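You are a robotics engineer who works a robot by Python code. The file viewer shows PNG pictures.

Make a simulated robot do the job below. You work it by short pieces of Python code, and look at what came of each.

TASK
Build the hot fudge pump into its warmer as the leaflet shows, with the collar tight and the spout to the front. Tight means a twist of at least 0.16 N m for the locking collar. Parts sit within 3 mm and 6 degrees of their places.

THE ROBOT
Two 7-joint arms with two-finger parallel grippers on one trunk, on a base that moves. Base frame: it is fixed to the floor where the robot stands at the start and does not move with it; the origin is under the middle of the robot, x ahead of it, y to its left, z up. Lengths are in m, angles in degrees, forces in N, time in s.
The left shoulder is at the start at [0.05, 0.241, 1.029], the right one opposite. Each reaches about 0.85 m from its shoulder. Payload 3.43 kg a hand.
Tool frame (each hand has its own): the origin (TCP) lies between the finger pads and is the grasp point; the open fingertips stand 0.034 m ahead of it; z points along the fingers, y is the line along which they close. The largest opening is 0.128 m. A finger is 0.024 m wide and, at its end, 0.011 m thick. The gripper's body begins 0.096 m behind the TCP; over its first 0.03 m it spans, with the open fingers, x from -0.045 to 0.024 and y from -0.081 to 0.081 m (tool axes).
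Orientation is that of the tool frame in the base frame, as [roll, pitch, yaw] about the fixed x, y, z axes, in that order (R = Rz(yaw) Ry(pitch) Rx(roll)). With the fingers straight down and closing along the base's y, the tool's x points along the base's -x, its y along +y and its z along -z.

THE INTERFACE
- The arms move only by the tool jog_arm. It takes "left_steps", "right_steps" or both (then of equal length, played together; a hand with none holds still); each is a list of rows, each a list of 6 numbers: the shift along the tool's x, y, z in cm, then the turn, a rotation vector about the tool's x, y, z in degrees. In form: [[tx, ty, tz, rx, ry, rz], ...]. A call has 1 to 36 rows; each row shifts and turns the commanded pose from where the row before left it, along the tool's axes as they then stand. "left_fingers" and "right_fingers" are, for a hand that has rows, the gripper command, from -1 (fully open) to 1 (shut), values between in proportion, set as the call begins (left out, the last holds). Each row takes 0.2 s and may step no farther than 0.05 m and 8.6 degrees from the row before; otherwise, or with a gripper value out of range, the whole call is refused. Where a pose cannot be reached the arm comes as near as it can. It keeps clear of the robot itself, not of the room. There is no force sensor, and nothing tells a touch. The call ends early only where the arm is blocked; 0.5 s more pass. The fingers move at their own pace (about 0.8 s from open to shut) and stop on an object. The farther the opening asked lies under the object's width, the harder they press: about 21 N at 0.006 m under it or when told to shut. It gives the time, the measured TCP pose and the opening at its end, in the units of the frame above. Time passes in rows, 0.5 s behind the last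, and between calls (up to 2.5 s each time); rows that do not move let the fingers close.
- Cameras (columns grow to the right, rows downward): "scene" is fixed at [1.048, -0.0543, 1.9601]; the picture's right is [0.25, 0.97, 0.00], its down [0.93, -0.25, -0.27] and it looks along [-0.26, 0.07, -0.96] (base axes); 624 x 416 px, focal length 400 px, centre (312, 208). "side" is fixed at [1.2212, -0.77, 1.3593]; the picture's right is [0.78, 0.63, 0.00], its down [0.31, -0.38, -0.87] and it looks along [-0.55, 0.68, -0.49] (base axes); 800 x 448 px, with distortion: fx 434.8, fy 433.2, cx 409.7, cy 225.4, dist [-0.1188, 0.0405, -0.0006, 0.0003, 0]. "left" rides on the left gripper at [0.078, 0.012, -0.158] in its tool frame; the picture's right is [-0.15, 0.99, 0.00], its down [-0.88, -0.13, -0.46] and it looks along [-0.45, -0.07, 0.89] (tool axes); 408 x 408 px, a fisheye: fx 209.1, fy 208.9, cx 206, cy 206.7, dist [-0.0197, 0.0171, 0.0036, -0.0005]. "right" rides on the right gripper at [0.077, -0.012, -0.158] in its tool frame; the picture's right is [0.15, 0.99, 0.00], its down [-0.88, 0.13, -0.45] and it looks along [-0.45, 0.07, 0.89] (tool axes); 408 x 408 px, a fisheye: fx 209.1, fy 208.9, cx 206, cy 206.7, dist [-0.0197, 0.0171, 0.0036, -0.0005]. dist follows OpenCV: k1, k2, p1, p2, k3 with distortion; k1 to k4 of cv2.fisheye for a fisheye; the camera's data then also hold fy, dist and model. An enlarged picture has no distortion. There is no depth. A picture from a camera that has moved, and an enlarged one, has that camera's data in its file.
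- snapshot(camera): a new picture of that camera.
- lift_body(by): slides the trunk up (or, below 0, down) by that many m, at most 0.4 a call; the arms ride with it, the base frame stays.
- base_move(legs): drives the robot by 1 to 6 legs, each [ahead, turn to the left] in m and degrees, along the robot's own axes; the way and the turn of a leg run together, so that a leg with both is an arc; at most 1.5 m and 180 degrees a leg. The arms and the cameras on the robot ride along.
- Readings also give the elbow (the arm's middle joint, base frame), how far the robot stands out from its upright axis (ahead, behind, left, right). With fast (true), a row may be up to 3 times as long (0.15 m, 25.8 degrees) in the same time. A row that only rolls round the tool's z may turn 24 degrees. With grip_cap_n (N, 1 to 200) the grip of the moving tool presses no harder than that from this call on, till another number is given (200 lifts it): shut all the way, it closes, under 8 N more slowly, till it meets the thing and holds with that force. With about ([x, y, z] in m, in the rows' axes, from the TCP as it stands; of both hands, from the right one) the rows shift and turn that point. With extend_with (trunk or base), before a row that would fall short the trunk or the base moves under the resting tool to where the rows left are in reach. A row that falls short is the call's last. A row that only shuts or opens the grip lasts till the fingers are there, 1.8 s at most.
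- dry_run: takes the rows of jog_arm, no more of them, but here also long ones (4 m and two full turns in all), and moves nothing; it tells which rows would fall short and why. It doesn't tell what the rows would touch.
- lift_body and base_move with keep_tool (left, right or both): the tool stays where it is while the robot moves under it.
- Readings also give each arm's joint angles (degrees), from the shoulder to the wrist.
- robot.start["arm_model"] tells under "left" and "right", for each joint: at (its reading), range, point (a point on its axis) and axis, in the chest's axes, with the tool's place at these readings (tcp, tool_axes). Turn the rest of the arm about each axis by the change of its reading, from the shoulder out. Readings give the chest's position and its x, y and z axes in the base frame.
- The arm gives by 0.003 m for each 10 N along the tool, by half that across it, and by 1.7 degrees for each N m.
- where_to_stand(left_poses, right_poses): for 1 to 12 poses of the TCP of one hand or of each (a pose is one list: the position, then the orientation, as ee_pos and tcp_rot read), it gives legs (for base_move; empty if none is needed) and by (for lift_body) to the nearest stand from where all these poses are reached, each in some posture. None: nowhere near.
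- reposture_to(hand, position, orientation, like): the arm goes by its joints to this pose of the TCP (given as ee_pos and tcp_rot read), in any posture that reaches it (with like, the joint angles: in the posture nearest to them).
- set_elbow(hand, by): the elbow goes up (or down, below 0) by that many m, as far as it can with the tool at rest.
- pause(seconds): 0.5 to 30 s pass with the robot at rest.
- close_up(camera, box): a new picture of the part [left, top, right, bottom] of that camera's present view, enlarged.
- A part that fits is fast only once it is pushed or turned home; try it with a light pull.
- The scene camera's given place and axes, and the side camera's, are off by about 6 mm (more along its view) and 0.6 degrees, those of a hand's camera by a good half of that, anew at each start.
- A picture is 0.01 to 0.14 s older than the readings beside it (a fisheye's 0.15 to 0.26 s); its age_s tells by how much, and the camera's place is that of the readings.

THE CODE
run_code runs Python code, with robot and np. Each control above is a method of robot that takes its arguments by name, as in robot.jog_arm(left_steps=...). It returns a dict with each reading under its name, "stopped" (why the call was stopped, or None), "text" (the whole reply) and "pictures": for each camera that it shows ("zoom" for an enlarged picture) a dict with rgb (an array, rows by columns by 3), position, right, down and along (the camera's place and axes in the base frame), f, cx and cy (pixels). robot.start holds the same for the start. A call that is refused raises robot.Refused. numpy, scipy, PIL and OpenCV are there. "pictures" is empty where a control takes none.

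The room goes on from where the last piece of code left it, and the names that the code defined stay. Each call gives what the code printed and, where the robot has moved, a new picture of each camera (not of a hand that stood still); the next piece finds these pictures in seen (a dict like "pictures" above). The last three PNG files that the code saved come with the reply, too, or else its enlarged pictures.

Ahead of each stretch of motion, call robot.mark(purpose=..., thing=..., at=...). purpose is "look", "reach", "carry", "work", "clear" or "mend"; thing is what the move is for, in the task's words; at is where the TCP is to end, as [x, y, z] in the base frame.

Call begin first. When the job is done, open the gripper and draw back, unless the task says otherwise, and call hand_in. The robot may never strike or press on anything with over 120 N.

Request:
begin()

```text
The code runs in /workdir/runs/start0.
clock: 0.0
left_ee_pos: [0.4392, 0.0213, 1.1038]
left_tcp_rot: [-180.0, 0.0, -180.0]
left_opening: 0.1281
left_joint angles: [124.0, 6.0, -81.5, 61.3, -63.7, 115.2, -116.1]
left_elbow: [0.3033, 0.2537, 1.2069]
right_ee_pos: [0.3617, -0.2987, 1.1937]
right_tcp_rot: [180.0, 0.1, -180.0]
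right_opening: 0.1279
right_joint angles: [-11.3, 146.7, 41.5, 74.2, -36.1, 115.2, -155.0]
right_elbow: [0.1169, -0.4005, 1.2874]
trunk travel left (down, up): [-0.2, 0.201]
robot x, y, heading: [-0.0006, -0.0016, -0.2]
stands out: [0.486, 0.28, 0.321, 0.473]
chest position: [-0.0011, 0.0004, 1.0291]
chest axes: [[1.0, 0.0, 0.0], [0.0, 1.0, 0.0], [0.0, 0.0, 1.0]]
at 0 s; pictures: scene, right, left, side
```

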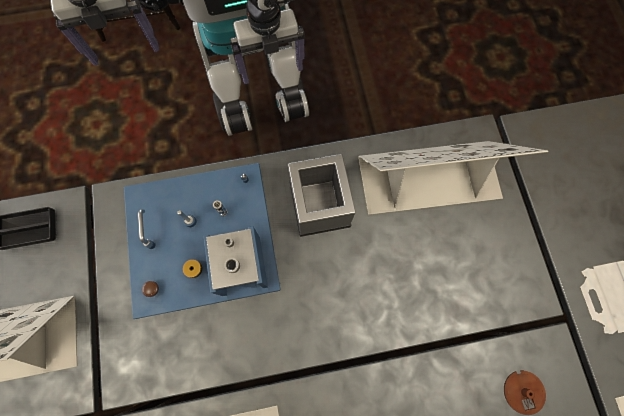

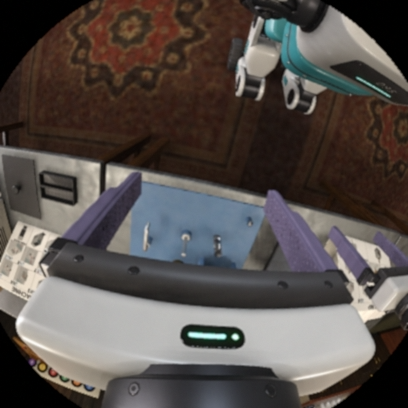

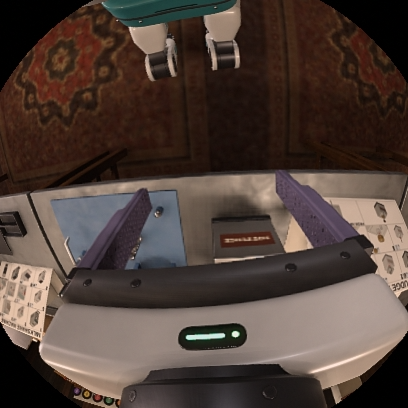

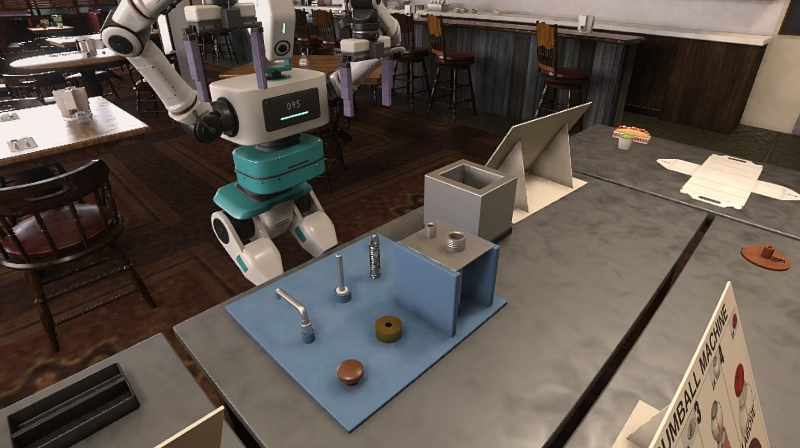

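```python
import numpy as np, cv2
from PIL import Image
print(robot.start.keys())
print(robot.start['arm_model'])
for k,p in robot.start['pictures'].items():
    print(k,{a:(b if a!='rgb' else b.shape) for a,b in p.items()})
r=robot.close_up(camera='scene',box=[110,150,310,330])
print({a:(b if a!='rgb' else b.shape) for a,b in r['pictures']['zoom'].items()})
r=robot.close_up(camera='side',box=[220,150,540,440])
r=robot.close_up(camera='left',box=[280,180,408,320])
```

```text
dict_keys(['stopped', 'text', 'clock', 'left_ee_pos', 'left_tcp_rot', 'left_opening', 'left_joint angles', 'left_elbow', 'right_ee_pos', 'right_tcp_rot', 'right_opening', 'right_joint angles', 'right_elbow', 'trunk travel left (down, up)', 'robot x, y, heading', 'stands out', 'chest position', 'chest axes', 'pictures', 'arm_model'])
{'left': {'at': [123.97, 6.02, -81.5, 61.27, -63.71, 115.16, -116.14], 'range': [[-66.0, 170.0], [-23.0, 147.0], [-147.0, 147.0], [2.0, 144.0], [-164.0, 164.0], [-115.0, 115.0], [-172.0, 172.0]], 'point': [[0.05, 0.1767, 0.0], [0.05, 0.2411, 0.0], [0.1267, 0.2509, 0.0517], [0.3057, 0.254, 0.1759], [0.3585, 0.1873, 0.2247], [0.44, 0.0216, 0.3115], [0.44, 0.0216, 0.2565]], 'axis': [[0.0, -1.0, 0.0], [-0.5588, 0.0, 0.8293], [-0.8247, -0.1048, -0.5557], [0.5655, -0.147, -0.8116], [-0.3993, 0.8122, -0.4254], [0.8974, 0.4411, -0.0003], [0.0002, 0.0003, 1.0]], 'slides': [False, False, False, False, False, False, False], 'tcp': [0.4399, 0.0215, 0.0755], 'tool_axes': [[-1.0, -0.0006, 0.0002], [-0.0006, 1.0, -0.0003], [-0.0002, -0.0003, -1.0]]}, 'right': {'at': [-11.27, 146.67, 41.49, 74.18, -36.13, 115.16, -154.98], 'range': [[-66.0, 170.0], [-23.0, 147.0], [-147.0, 147.0], [2.0, 144.0], [-164.0, 164.0], [-115.0, 115.0], [-172.0, 172.0]], 'point': [[0.05, -0.1768, 0.0], [0.05, -0.2412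, 0.0], [0.0652, -0.2922, 0.0762], [0.1168, -0.4004, 0.2582], [0.1942, -0.3772, 0.3137], [0.3614, -0.2991, 0.4006], [0.3615, -0.2991, 0.3456]], 'axis': [[0.0, -1.0, 0.0], [-0.9807, 0.0, 0.1955], [0.1634, -0.5494, 0.8194], [-0.5693, 0.6259, 0.5331], [0.8198, 0.3829, 0.4259], [-0.423, 0.9061, -0.0004], [0.0009, 0.0, -1.0]], 'slides': [False, False, False, False, False, False, False], 'tcp': [0.3617, -0.2991, 0.1646], 'tool_axes': [[-1.0, 0.0, -0.0009], [0.0, 1.0, 0.0], [0.0009, 0.0, -1.0]]}}
scene {'position': array([ 1.048 , -0.0543,  1.9601]), 'right': array([0.2546, 0.967 , 0.    ]), 'down': array([ 0.9325, -0.2455, -0.265 ]), 'along': array([-0.2562,  0.0675, -0.9643]), 'f': 399.5, 'cx': 312.0, 'cy': 208.0, 'age_s': 0.103, 'rgb': (416, 624, 3)}
right {'position': array([ 0.2838, -0.3109,  1.3522]), 'right': array([-1.464e-01,  9.892e-01, -9.000e-04]), 'down': array([0.8795, 0.1305, 0.4575]), 'along': array([ 0.4527,  0.0662, -0.8892]), 'f': 209.1, 'cx': 206.0, 'cy': 206.7, 'fy': 208.9, 'dist': array([-0.0197,  0.0171,  0.0036, -0.0005]), 'model': 'fisheye', 'age_s': 0.236, 'rgb': (408, 408, 3)}
left {'position': array([0.3629, 0.0339, 1.2628]), 'right': array([0.1473, 0.9891, 0.0015]), 'down': array([ 0.8807, -0.1319,  0.4549]), 'along': array([ 0.4502, -0.0658, -0.8905]), 'f': 209.1, 'cx': 206.0, 'cy': 206.7, 'fy': 208.9, 'dist': array([-0.0197,  0.0171,  0.0036, -0.0005]), 'model': 'fisheye', 'age_s': 0.194, 'rgb': (408, 408, 3)}
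side {'position': array([ 1.2212, -0.77  ,  1.3593]), 'right': array([0.7775, 0.6288, 0.    ]), 'down': array([ 0.311 , -0.3846, -0.8691]), 'along': array([-0.5465,  0.6758, -0.4946]), 'f': 434.8, 'cx': 409.7, 'cy': 225.4, 'fy': 433.2, 'dist': array([-0.1188,  0.0405, -0.0006,  0.0003,  0.    ]), 'model': 'radial', 'age_s': 0.107, 'rgb': (448, 800, 3)}
{'position': array([ 1.048 , -0.0543,  1.9601]), 'right': array([0.2546, 0.967 , 0.    ]), 'down': array([ 0.9325, -0.2455, -0.265 ]), 'along': array([-0.2562,  0.0675, -0.9643]), 'f': 923.3, 'cx': 547.7, 'cy': 134.0, 'age_s': 0.103, 'rgb': (416, 624, 3)}
at 0 s; pictures: 002_zoom.png, 003_zoom.png, 004_zoom.png
```

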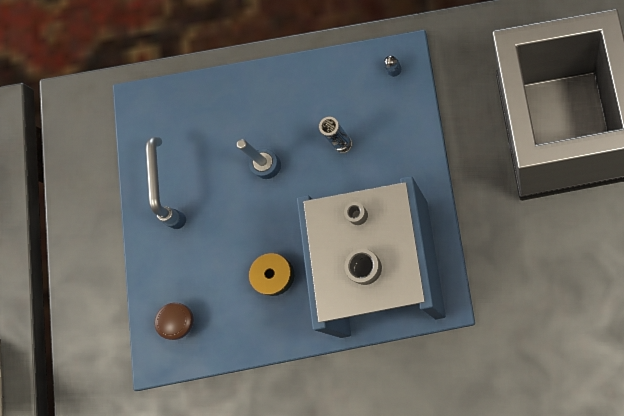

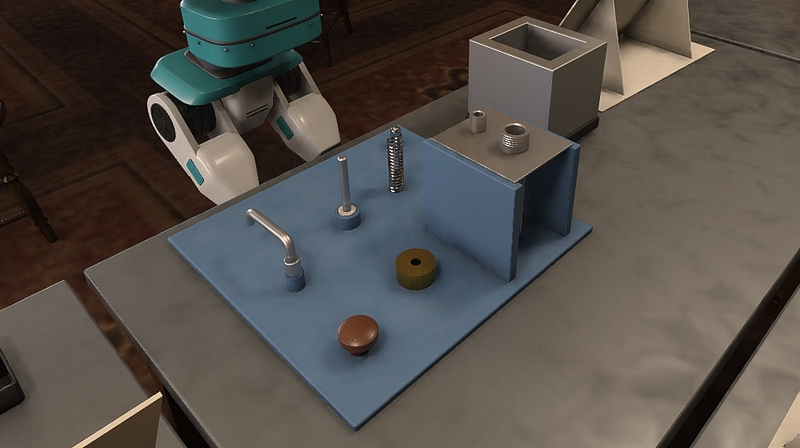

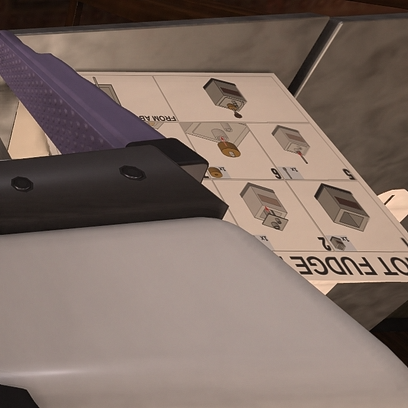

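```python
r=robot.close_up(camera='scene',box=[350,110,560,220])
r=robot.close_up(camera='right',box=[320,215,408,320])
r=robot.close_up(camera='left',box=[190,190,310,290])
```

```text
at 0 s; pictures: 005_zoom.png, 006_zoom.png, 007_zoom.png
```

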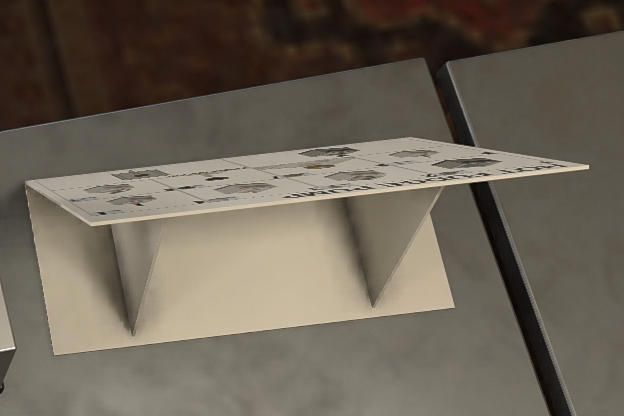

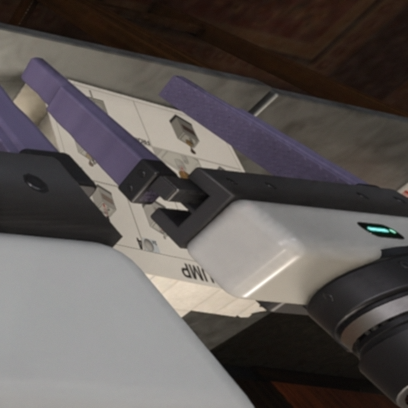

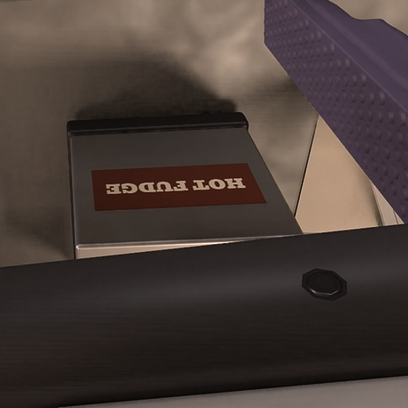

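```python
from scipy.spatial.transform import Rotation as Rot
def ray(p,u,v):
    f=p['f']; fy=p.get('fy',f)
    model=p.get('model',None)
    if model=='fisheye':
        K=np.array([[f,0,p['cx']],[0,fy,p['cy']],[0,0,1.]])
        x,y=cv2.fisheye.undistortPoints(np.array([[[u,v]]],float),K,np.array(p['dist'],float))[0,0]
    elif model=='radial':
        K=np.array([[f,0,p['cx']],[0,fy,p['cy']],[0,0,1.]])
        x,y=cv2.undistortPoints(np.array([[[u,v]]],float),K,np.array(p['dist'],float))[0,0]
    else:
        x,y=(u-p['cx'])/f,(v-p['cy'])/fy
    d=x*np.array(p['right'])+y*np.array(p['down'])+np.array(p['along'])
    return np.array(p['position'],float),d/np.linalg.norm(d)
def proj(p,X):
    X=np.atleast_2d(np.array(X,float))-p['position']
    c=np.stack([X@p['right'],X@p['down'],X@p['along']],1)
    f=p['f']; fy=p.get('fy',f); model=p.get('model',None)
    K=np.array([[f,0,p['cx']],[0,fy,p['cy']],[0,0,1.]])
    if model=='fisheye':
        return cv2.fisheye.projectPoints(c[None],np.zeros(3),np.zeros(3),K,np.array(p['dist'],float))[0].reshape(-1,2)
    if model=='radial':
        return cv2.projectPoints(c,np.zeros(3),np.zeros(3),K,np.array(p['dist'],float))[0].reshape(-1,2)
    return np.stack([f*c[:,0]/c[:,2]+p['cx'],fy*c[:,1]/c[:,2]+p['cy']],1)
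def tri(*obs):
    A=np.zeros((3,3));b=np.zeros(3);rs=[]
    for p,u,v in obs:
        o,d=ray(p,u,v);M=np.eye(3)-np.outer(d,d);A+=M;b+=M@o;rs.append((o,M))
    X=np.linalg.solve(A,b)
    return X,[float(np.linalg.norm(M@(X-o))) for o,M in rs]
def onz(p,u,v,z):
    o,d=ray(p,u,v);return o+d*(z-o[2])/d[2]
np.set_printoptions(precision=4,suppress=True)
S0=robot.start['pictures']
zs=robot.close_up(camera='scene',box=[110,150,310,330])['pictures']['zoom']
zd=robot.close_up(camera='side',box=[220,150,540,440])['pictures']['zoom']
pts={'mat c1':((114,86),(168,237)),'mat c2':((135,389),(356,428)),'mat c3':((475,323),(592,227)),
'knob':((173,320),(357,329)),'collar':((269,273),(415,262)),'rodtop':((242,144),(342,158)),'springtop':((328,126),(395,129)),
'lid big':((362,265),(514,129)),'lid small':((355,212),(478,113)),'lid c1':((304,201),(432,139)),'lid c2':((319,321),(517,182)),'lid c3':((423,302),(572,145)),
'warm c':((518,167),(553,68)),'warm c2':((493,30),(470,39))}
for k,(a,b) in pts.items():
    print(k,*tri((zs,*a),(zd,*b)))
sc=S0['scene'];sd=S0['side']
print('leaf top',tri((sc,380,169),(sd,513,126)),tri((sc,548,152),(sd,591,103)))
```

```text
mat c1 [ 0.5402 -0.5019  0.8167] [0.002894378617206841, 0.002894378617206829]
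mat c2 [ 0.9226 -0.5334  0.8125] [0.0011305754030390802, 0.0011305754030391261]
mat c3 [ 0.9496 -0.1218  0.7998] [0.0011649305815067212, 0.0011649305815066974]
knob [ 0.8581 -0.467   0.84  ] [0.0011028185095169714, 0.0011028185095171422]
collar [ 0.8313 -0.3482  0.8313] [0.0001435043182728848, 0.00014350431827262652]
rodtop [ 0.692  -0.3296  0.9122] [0.002144239654804611, 0.0021442396548045023]
springtop [ 0.6926 -0.2299  0.9076] [8.84517209101179e-06, 8.84517209101e-06]
lid big [ 0.8744 -0.2146  0.969 ] [0.0004263969408259937, 0.00042639694082593154]
lid small [ 0.8168 -0.2099  0.9685] [0.0005364712465747898, 0.0005364712465746663]
lid c1 [ 0.7864 -0.265   0.9461] [0.0022420747760435234, 0.0022420747760437203]
lid c2 [ 0.9188 -0.2748  0.9463] [0.0006863990727154264, 0.000686399072715291]
lid c3 [ 0.926  -0.1629  0.9416] [0.0004395204870811283, 0.000439520487081148]
warm c [ 0.8128 -0.0252  0.9608] [0.002026868571813664, 0.0020268685718135985]
warm c2 [ 0.6494 -0.0117  0.9591] [0.004688969463144545, 0.004688969463144633]
leaf top (array([0.7597, 0.1956, 1.0513]), [0.0061191270428802985, 0.006119127042880032]) (array([0.8191, 0.6129, 1.0428]), [0.00523454502349747, 0.0052345450234973735])
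at 0 s; pictures: 008_zoom.png, 009_zoom.png
```

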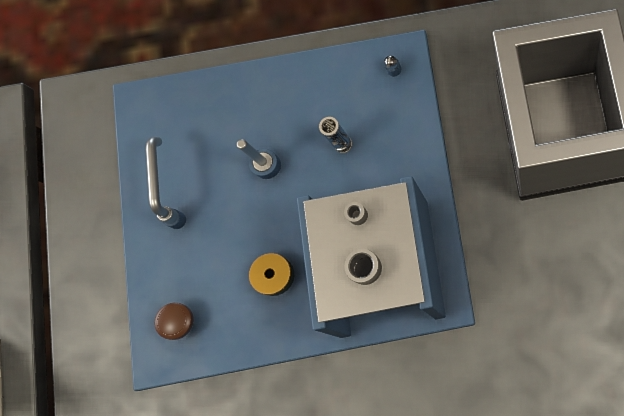

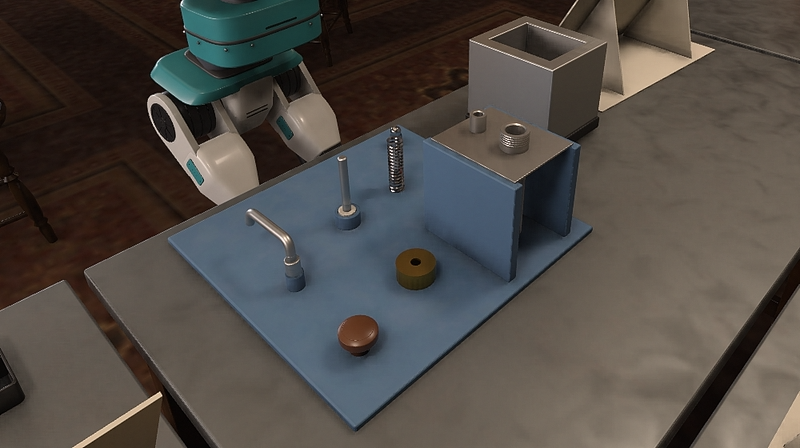

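```python
from scipy.spatial.transform import Slerp
ST={'r':robot.start}
def upd(r):
    ST['r']=r; return r
def pose(h,r=None):
    r=r or ST['r']
    return np.array(r[h+'_ee_pos'],float),Rot.from_euler('xyz',r[h+'_tcp_rot'],degrees=True)
DOWN=Rot.from_matrix(np.array([[-1,0,0],[0,1,0],[0,0,-1.]]))
def ori(yaw=0,tilt=0,side=0):
    # tilt>0: fingers lean ahead (toward +x before yaw); side: lean about x
    return Rot.from_euler('z',yaw,degrees=True)*Rot.from_euler('y',-tilt,degrees=True)*Rot.from_euler('x',side,degrees=True)*DOWN
def dense(P0,wps,blend=0.03):
    Ps=[np.array(P0[0],float)]+[np.array(w[0],float) for w in wps]
    Rs=[P0[1]]+[w[1] for w in wps]
    L=[max(np.linalg.norm(Ps[i+1]-Ps[i]),np.degrees((Rs[i].inv()*Rs[i+1]).magnitude())*0.05/8.6,1e-6) for i in range(len(Ps)-1)]
    s=np.r_[0,np.cumsum(L)]
    sl=Slerp(s,Rot.concatenate(Rs)); Ps=np.array(Ps)
    def lin(t):
        t=float(np.clip(t,0,s[-1]))
        return np.array([np.interp(t,s,Ps[:,k]) for k in range(3)]),sl(t)
    def f(t):
        for i in range(1,len(s)-1):
            b=min(blend,0.5*L[i-1],0.5*L[i])
            if b>1e-5 and abs(t-s[i])<b:
                u=(t-(s[i]-b))/(2*b)
                pa,ra=lin(s[i]-b);pb,rb=lin(s[i]+b);pm,rm=Ps[i],Rs[i]
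                p=(1-u)**2*pa+2*u*(1-u)*pm+u*u*pb
                rv=(1-u)**2*(rm.inv()*ra).as_rotvec()+u*u*(rm.inv()*rb).as_rotvec()
                return p,rm*Rot.from_rotvec(rv)
        return lin(t)
    return f,s[-1]
def mkrows(P0,wps,step=0.04,blend=0.03,n=None,ease=True):
    f,L=dense(P0,wps,blend)
    if n is None:
        n=max(1,int(np.ceil(L/step+(1.0 if ease and L>step else 0))))
    w=np.ones(n)
    if ease and n>=3: w[0]=0.55;w[-1]=0.45
    ts=np.cumsum(w)/w.sum()*L
    rows=[];p,R=np.array(P0[0],float),P0[1]
    for t in ts:
        q,Q=f(t)
        rows.append([float(x) for x in np.r_[R.inv().apply(q-p)*100,np.degrees((R.inv()*Q).as_rotvec())]])
        p,R=q,Q
    return rows
def show(r):
    print('stopped',r['stopped'],'t',r.get('clock'))
    for h in('left','right'):
        print(h,r[h+'_ee_pos'],r[h+'_tcp_rot'],'open',r[h+'_opening'],'q',r[h+'_joint angles'],'elb',r[h+'_elbow'])
    print('base',r['robot x, y, heading'],'chest',r['chest position'],'out',r['stands out'])
def go(h,wps,step=0.04,blend=0.03,fingers=None,n=None,dry=False,ease=True,**kw):
    rows=mkrows(pose(h),wps,step,blend,n,ease)
    a={h+'_steps':rows}
    if dry:
        r=robot.dry_run(**a);print(len(rows),r['text']);return r
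    if fingers is not None:a[h+'_fingers']=float(fingers)
    r=upd(robot.jog_arm(**a,**kw));show(r);return r
print(ori(12,55).apply([0,0,1]))
go('left',[([0.44,0.25,1.15],ori(12,55))],dry=True)
def rpy(R): return [float(x) for x in R.as_euler('xyz',degrees=True)]
print(robot.where_to_stand(right_poses=[[0.87,-0.21,0.97]+rpy(ori()),[0.86,-0.467,0.84]+rpy(ori()),[0.75,0.04,1.1]+rpy(ori()),[0.58,-0.15,0.83]+rpy(ori())])['text'])
```

```text
[ 0.8013  0.1703 -0.5736]
10 every row is in reach
legs: [[0.375, 0.0]]
by: 0.2
at 0 s; pictures: scene, side
```

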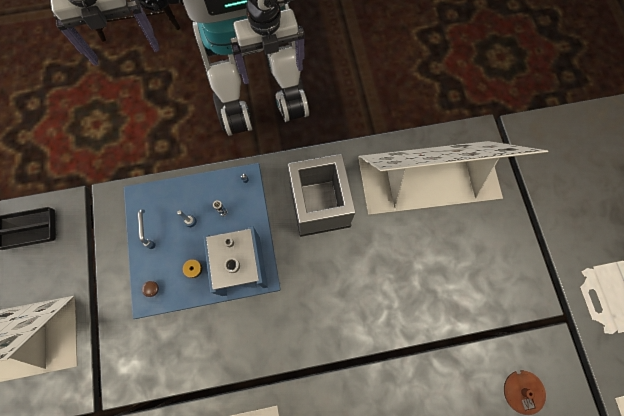

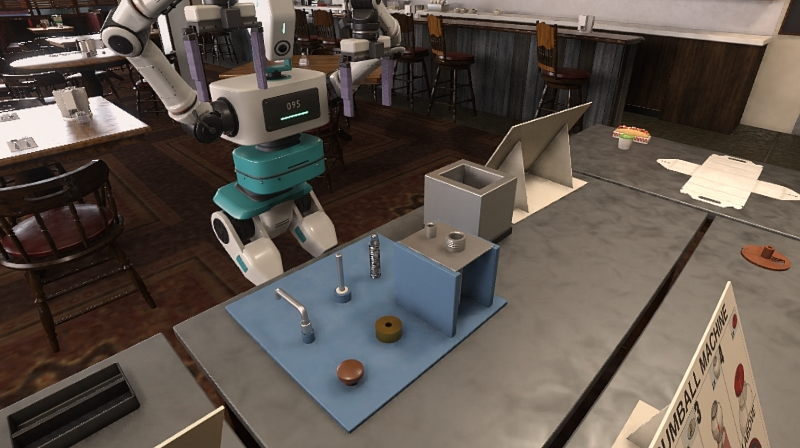

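```python
robot.mark(purpose='look',thing='leaflet',at=[0.44,0.25,1.15])
r=go('left',[([0.44,0.25,1.15],ori(12,55))])
```

```text
stopped None t 2.5
left [0.4413, 0.2502, 1.1503] [-180.0, 54.9, -167.8] open 0.1281 q [147.4, 54.1, -96.4, 122.5, -94.1, 95.0, -104.6] elb [0.1608, 0.4792, 1.1937]
right [0.3617, -0.2988, 1.1937] [180.0, 0.1, -180.0] open 0.1279 q [-11.3, 146.7, 41.5, 74.1, -36.1, 115.2, -155.0] elb [0.1169, -0.4005, 1.2874]
base [-0.0006, -0.0016, -0.2] chest [-0.0011, 0.0004, 1.029] out [0.49, 0.28, 0.541, 0.473]
at 2 s; pictures: scene, left, side
```

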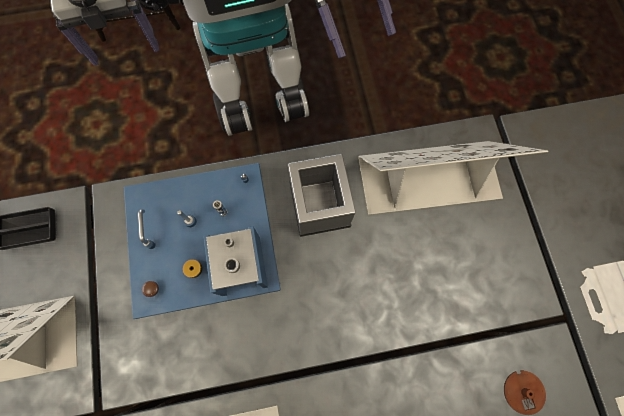

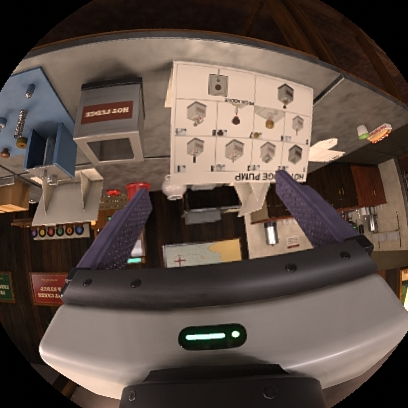

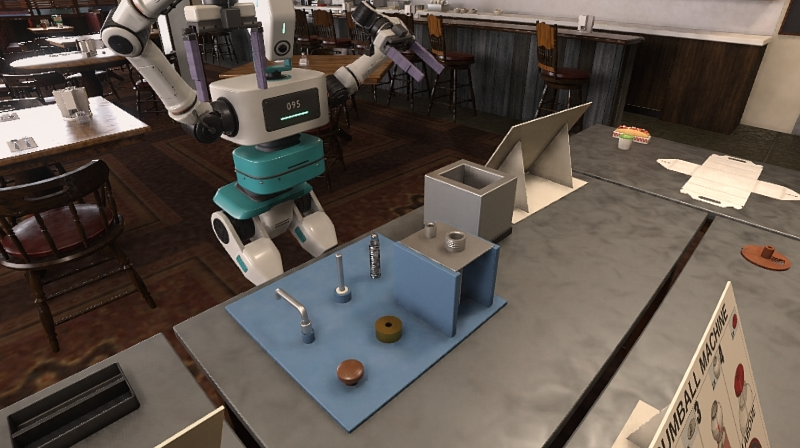

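```python
def zoom(cam,box,name=None,rot=False,scale=2):
    p=robot.close_up(camera=cam,box=[int(b) for b in box])['pictures']['zoom']
    if name:
        im=Image.fromarray(p['rgb'])
        if rot: im=im.rotate(180)
        im=im.resize((im.width*scale,im.height*scale),Image.LANCZOS); im.save(name)
    return p
LK1=seen['left']
a=zoom('left',[165,50,320,195],'a.png',True)
b=zoom('left',[240,105,312,177],'b.png',True)
c=zoom('left',[175,105,247,177],'c.png',True)
```

```text
at 2 s; pictures: a.png, b.png, c.png
```

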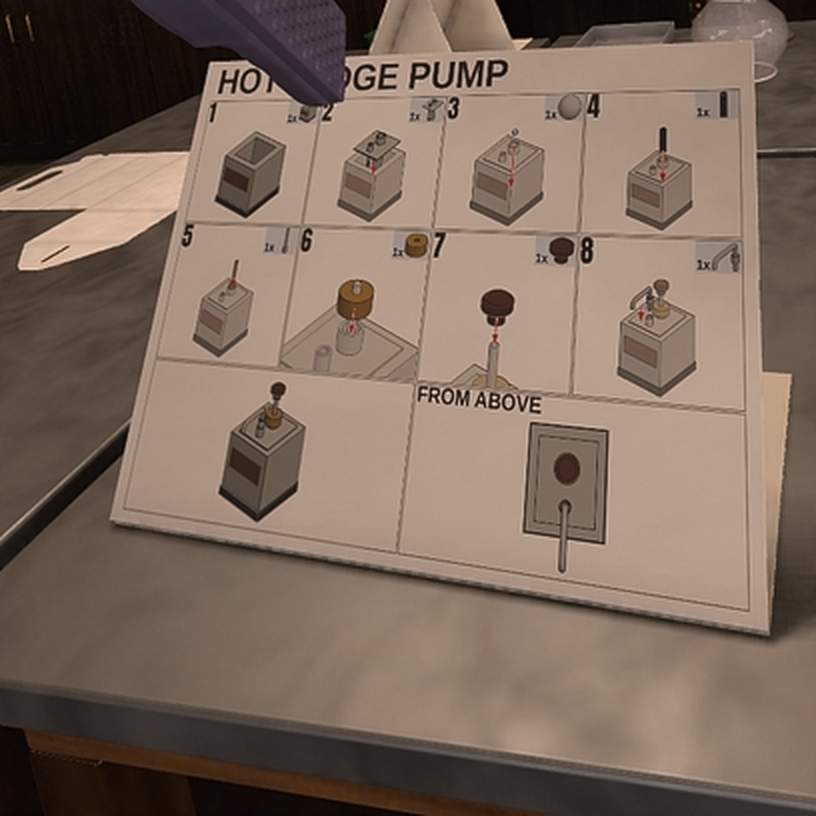

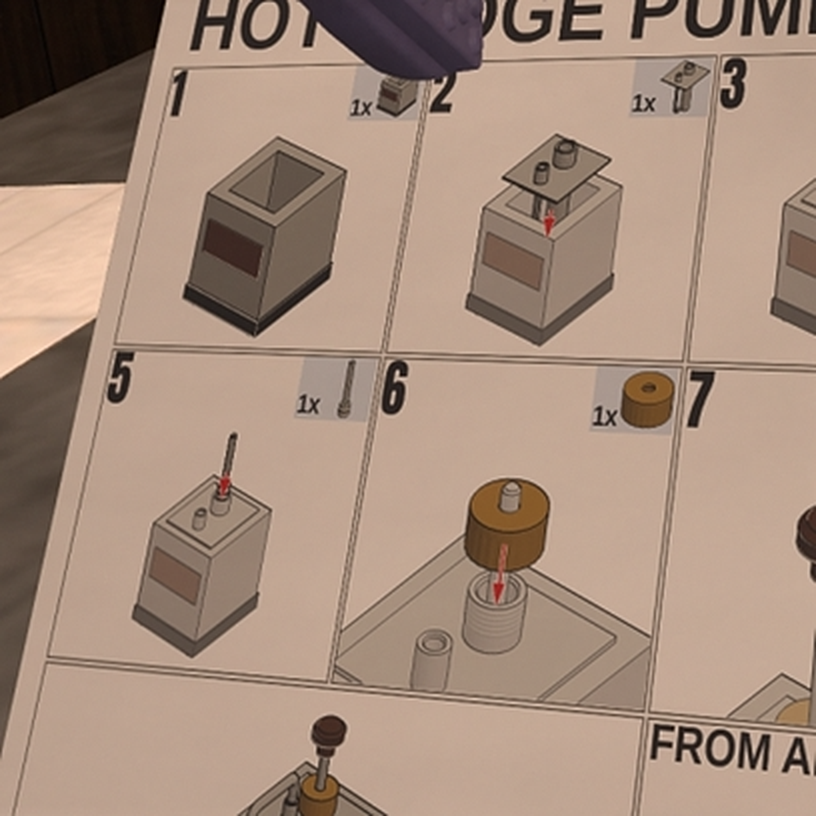

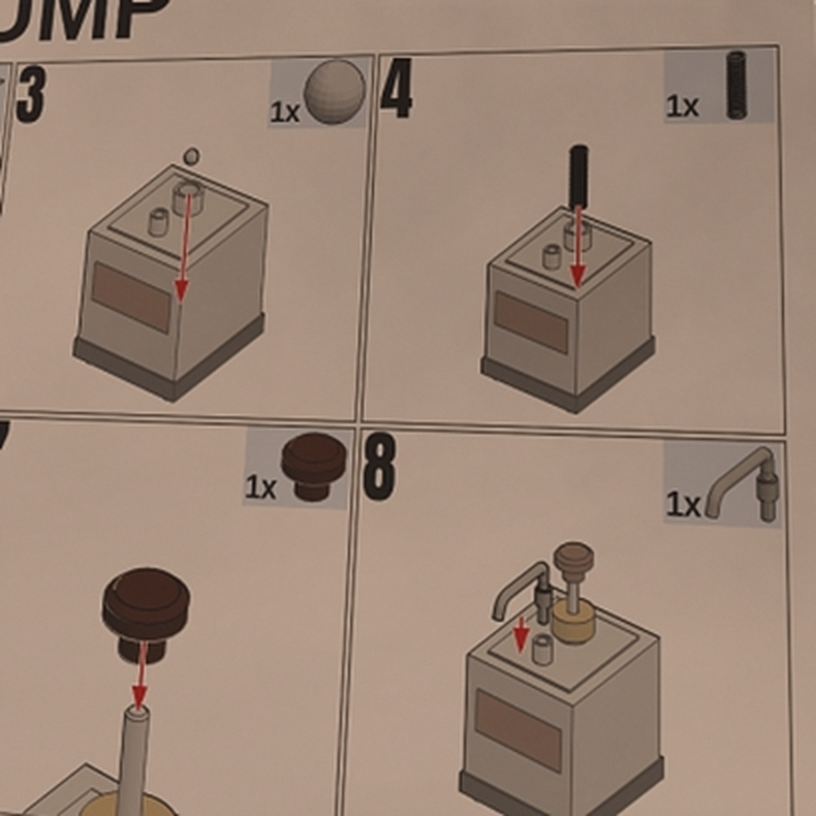

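```python
a=zoom('left',[195,62,305,112],'a.png',True)
b=zoom('left',[20,115,90,185],'b.png',True)
c=zoom('left',[65,70,160,170],'c.png',True)
ZL_lid,ZL_warm=b,c
```

```text
at 2 s; pictures: a.png, b.png, c.png
```

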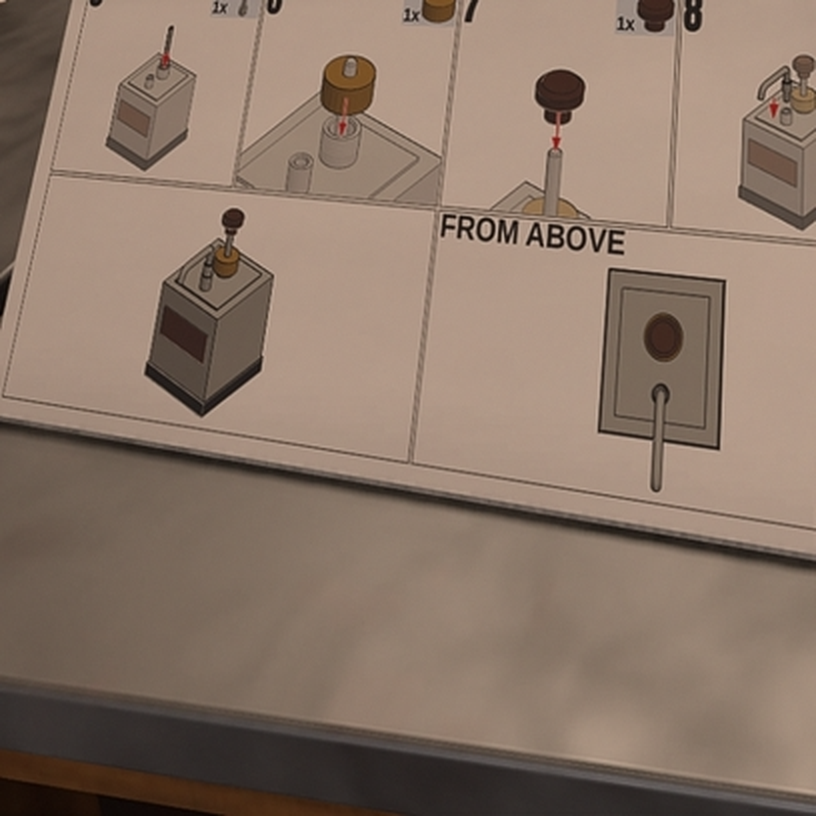

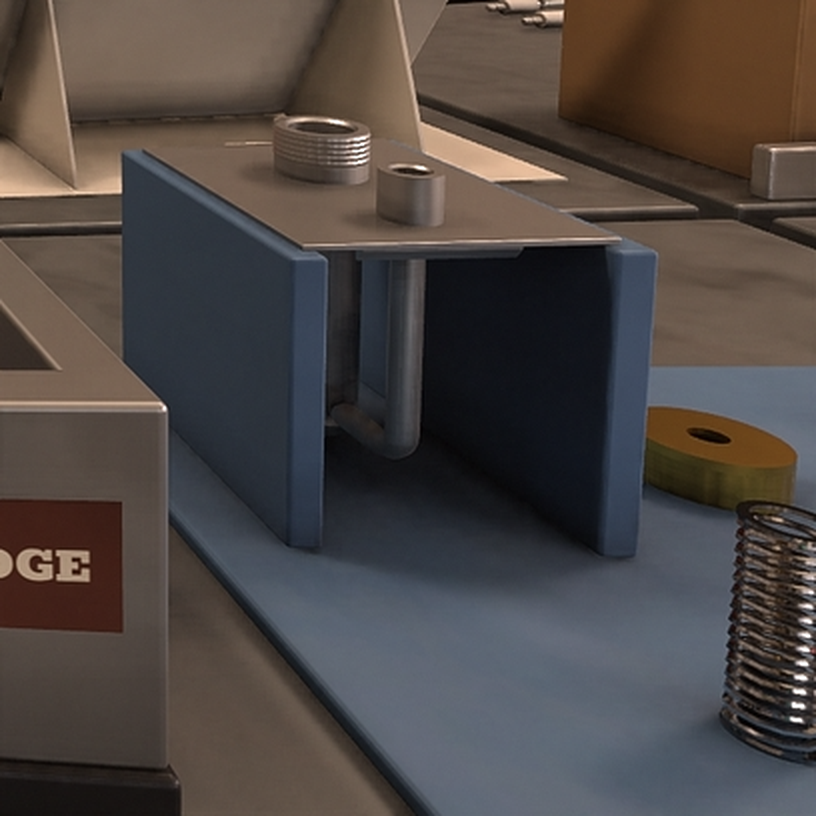

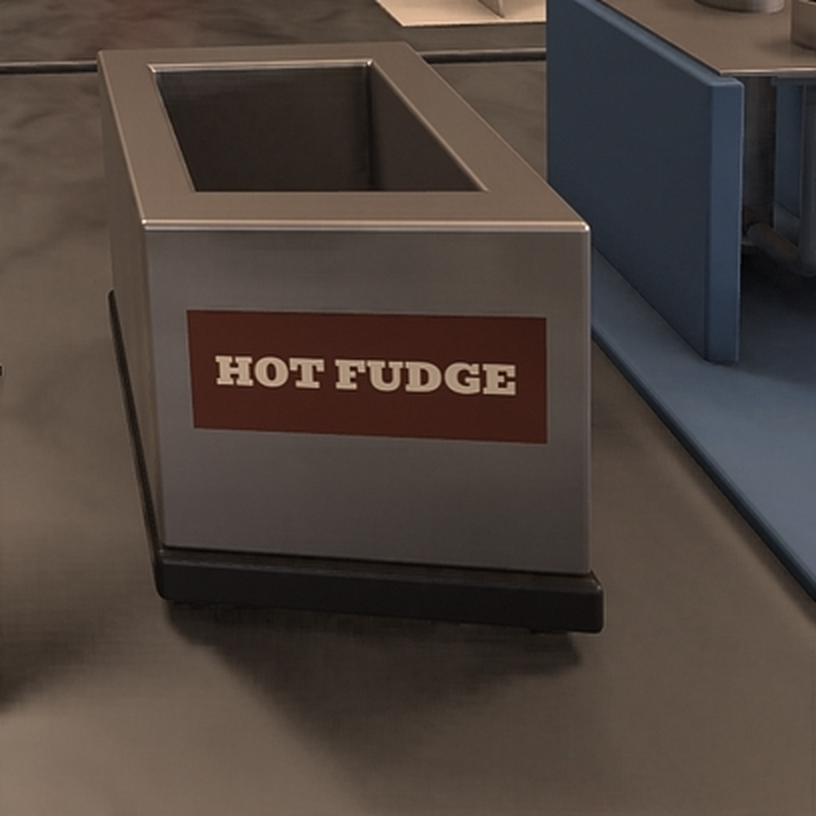

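```python
ZD1=zoom('side',[380,205,514,280],'a.png')
ZD2=zoom('side',[265,225,399,350],'b.png')
ZD3=zoom('side',[300,310,434,390],'c.png')
```

```text
at 2 s; pictures: a.png, b.png, c.png
```

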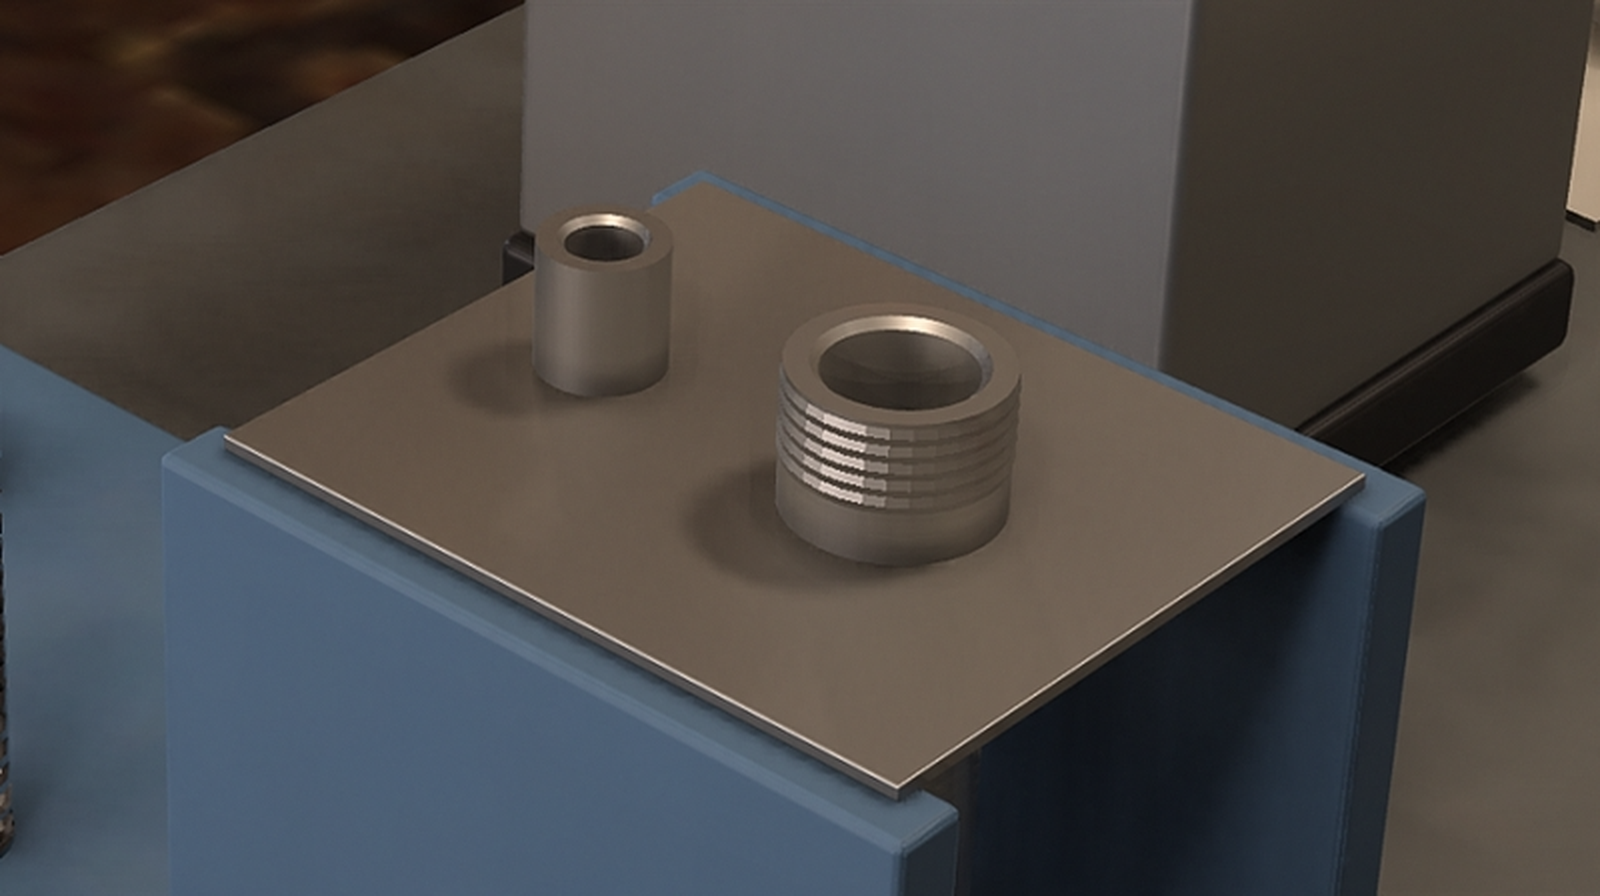

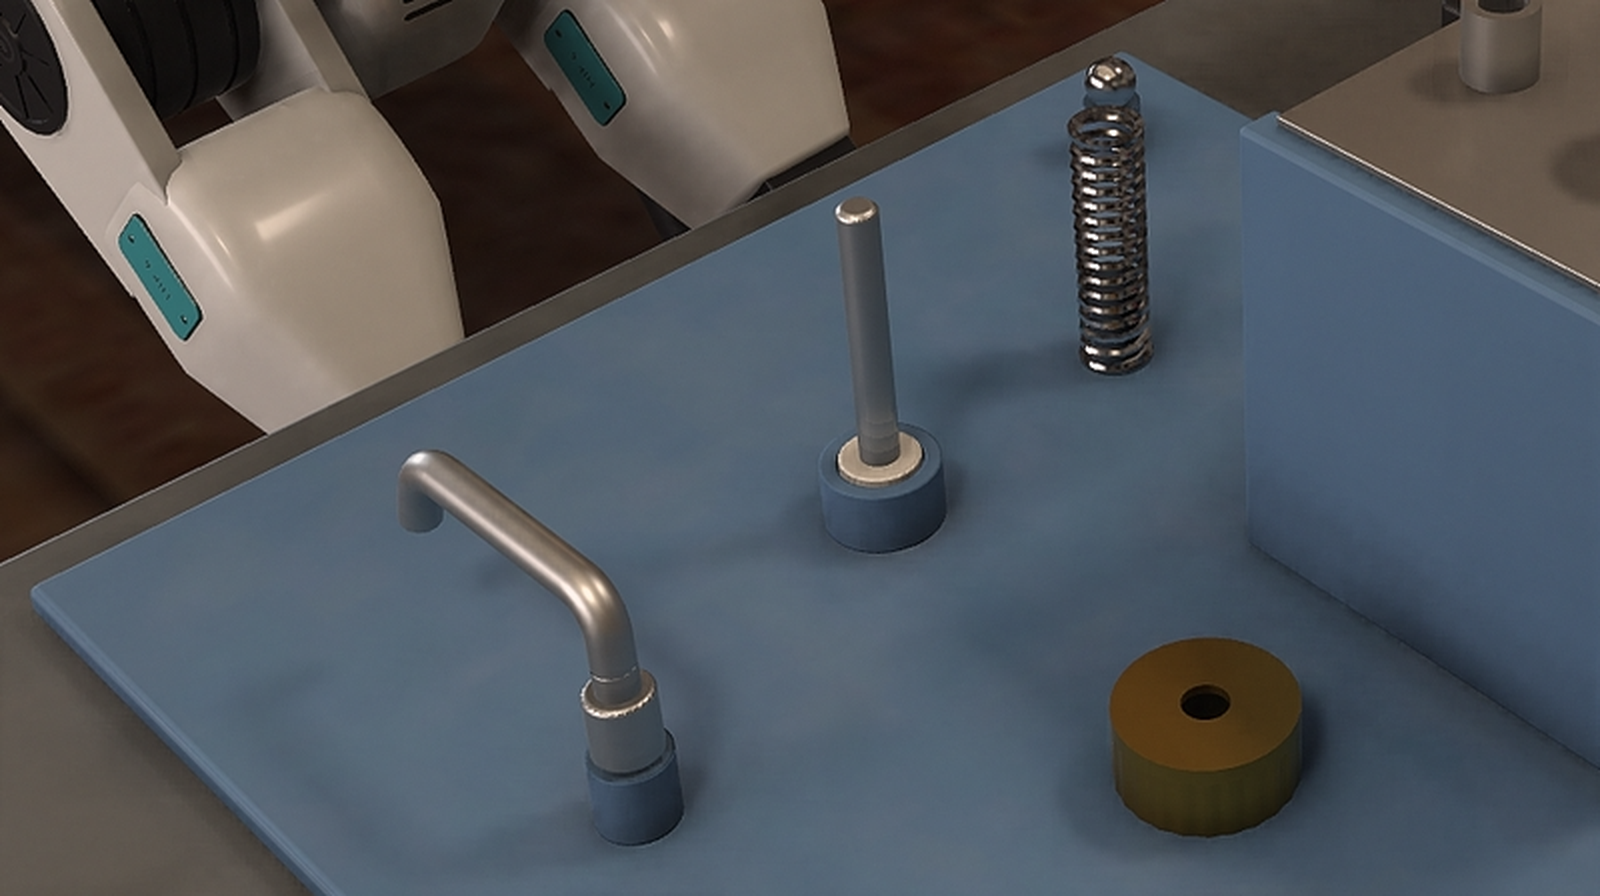

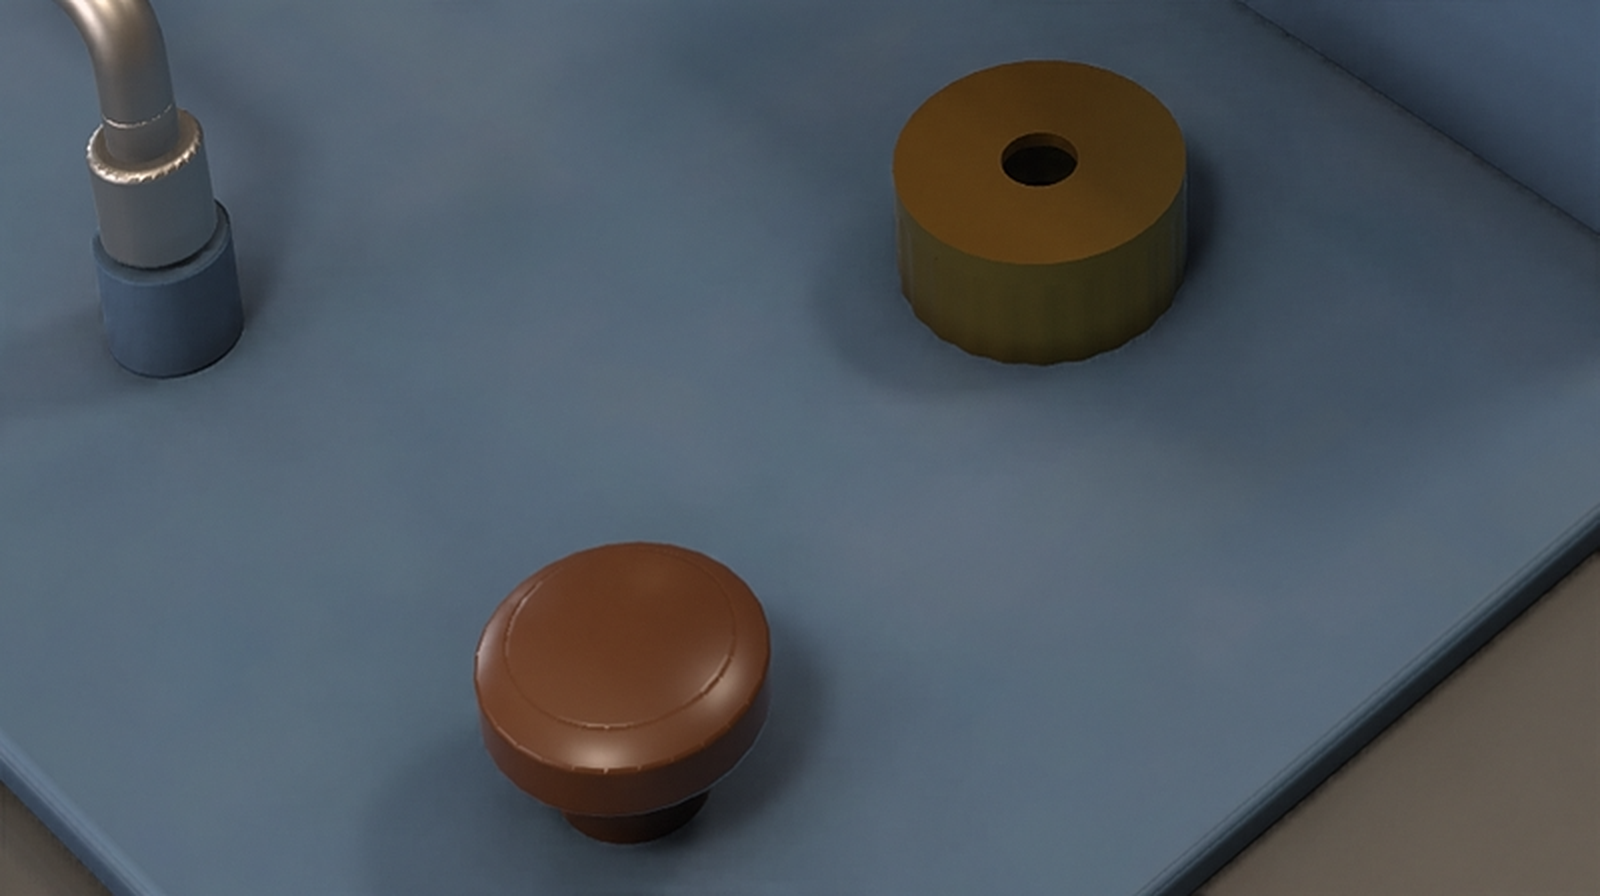

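```python
ZS1=zoom('scene',[185,222,290,292],'a.png')
ZS2=zoom('scene',[270,148,375,240],'b.png')
ZS3=zoom('scene',[125,165,260,305],'c.png')
```

```text
at 2 s; pictures: a.png, b.png, c.png
```

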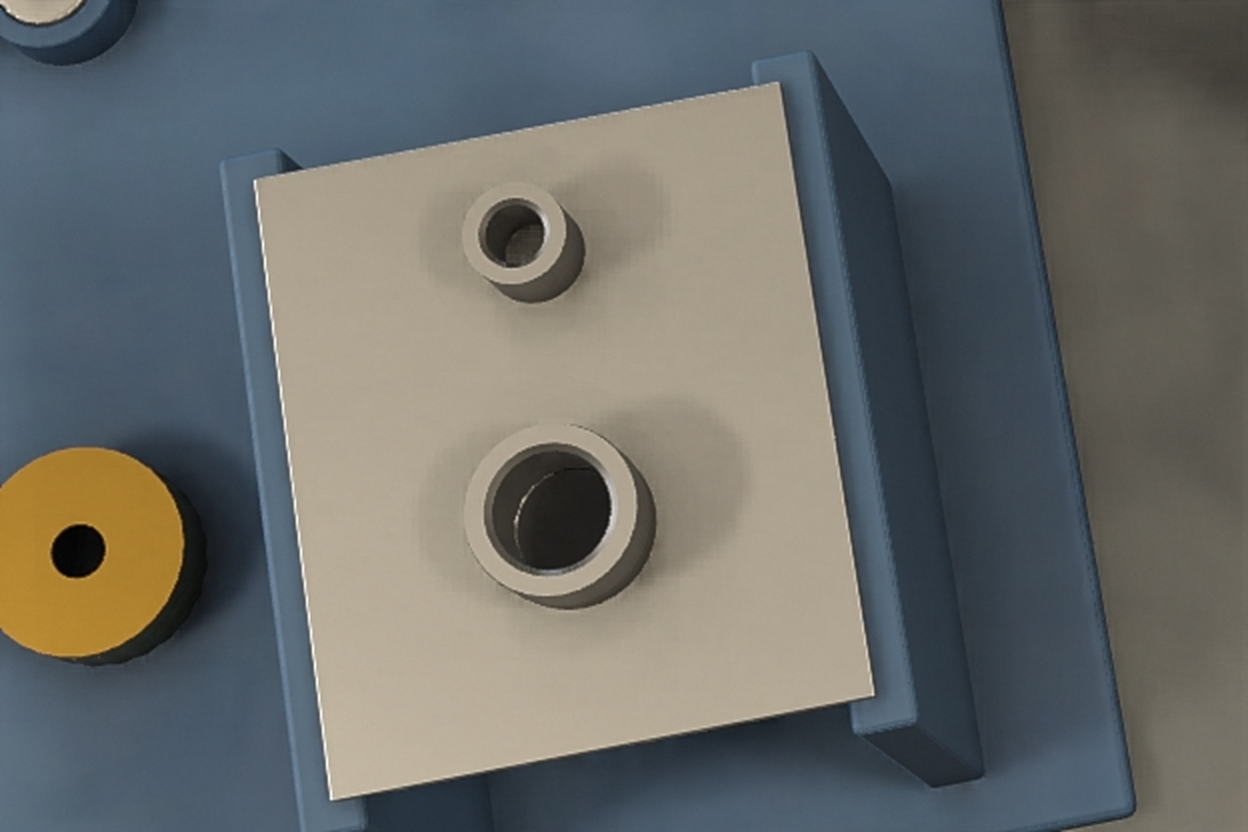

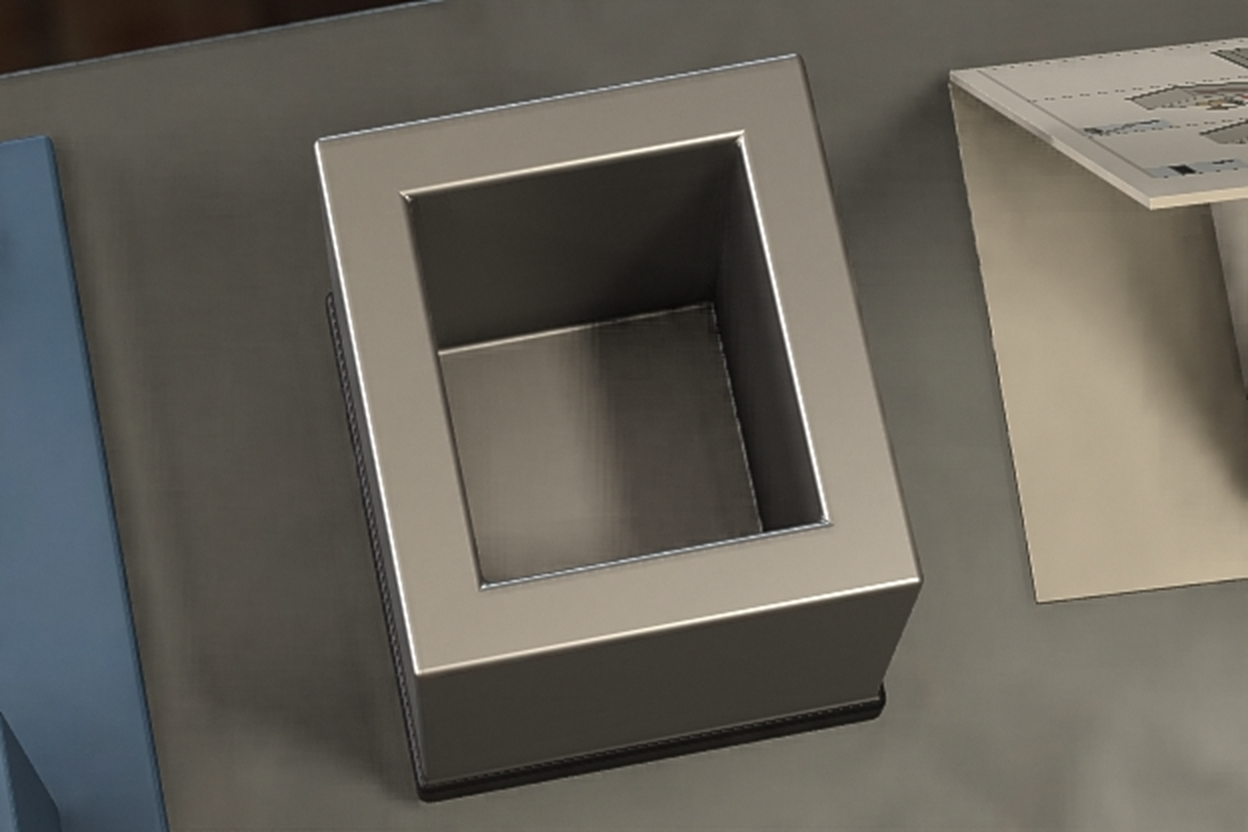

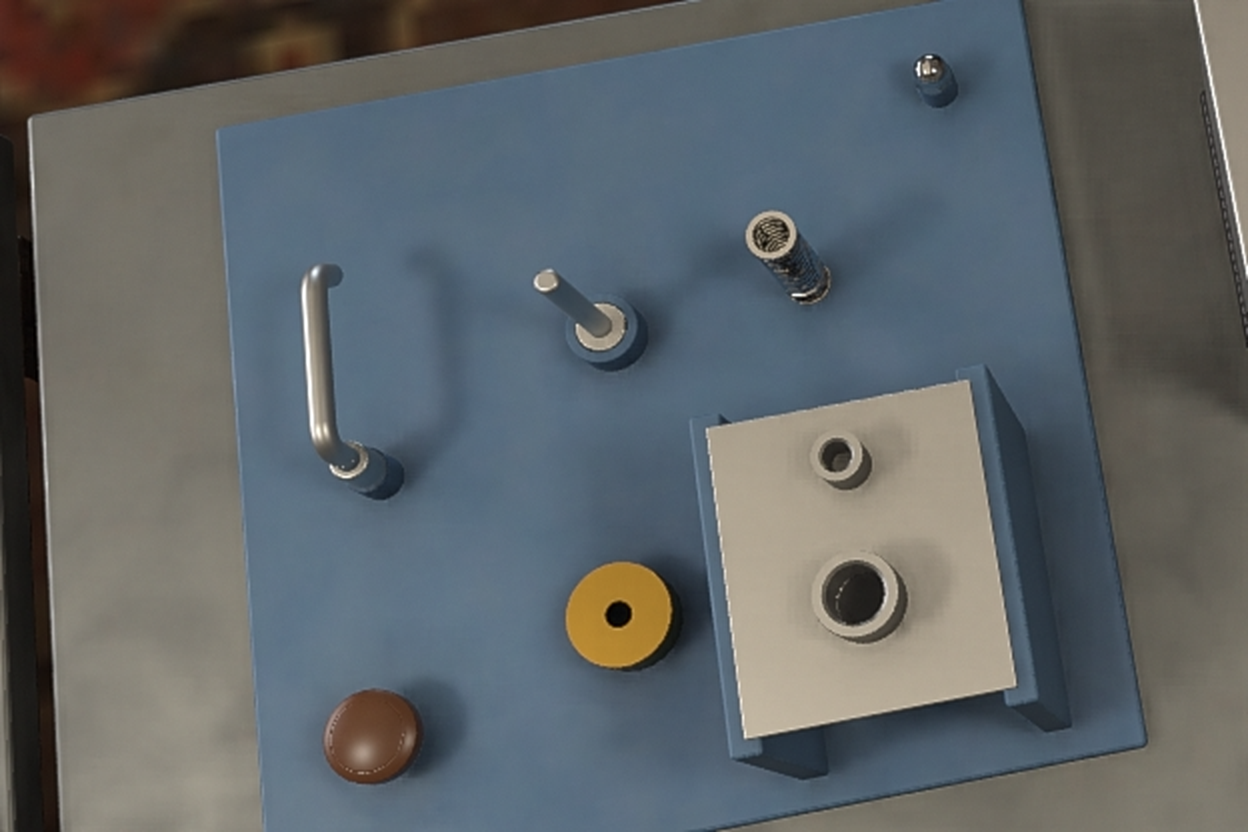

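```python
ZD4=zoom('side',[405,150,539,245],'a.png')
ZR1=zoom('right',[130,185,270,275],'b.png',True)
ZL3=zoom('left',[0,65,70,155],'c.png',True)
```

```text
at 2 s; pictures: a.png, b.png, c.png
```

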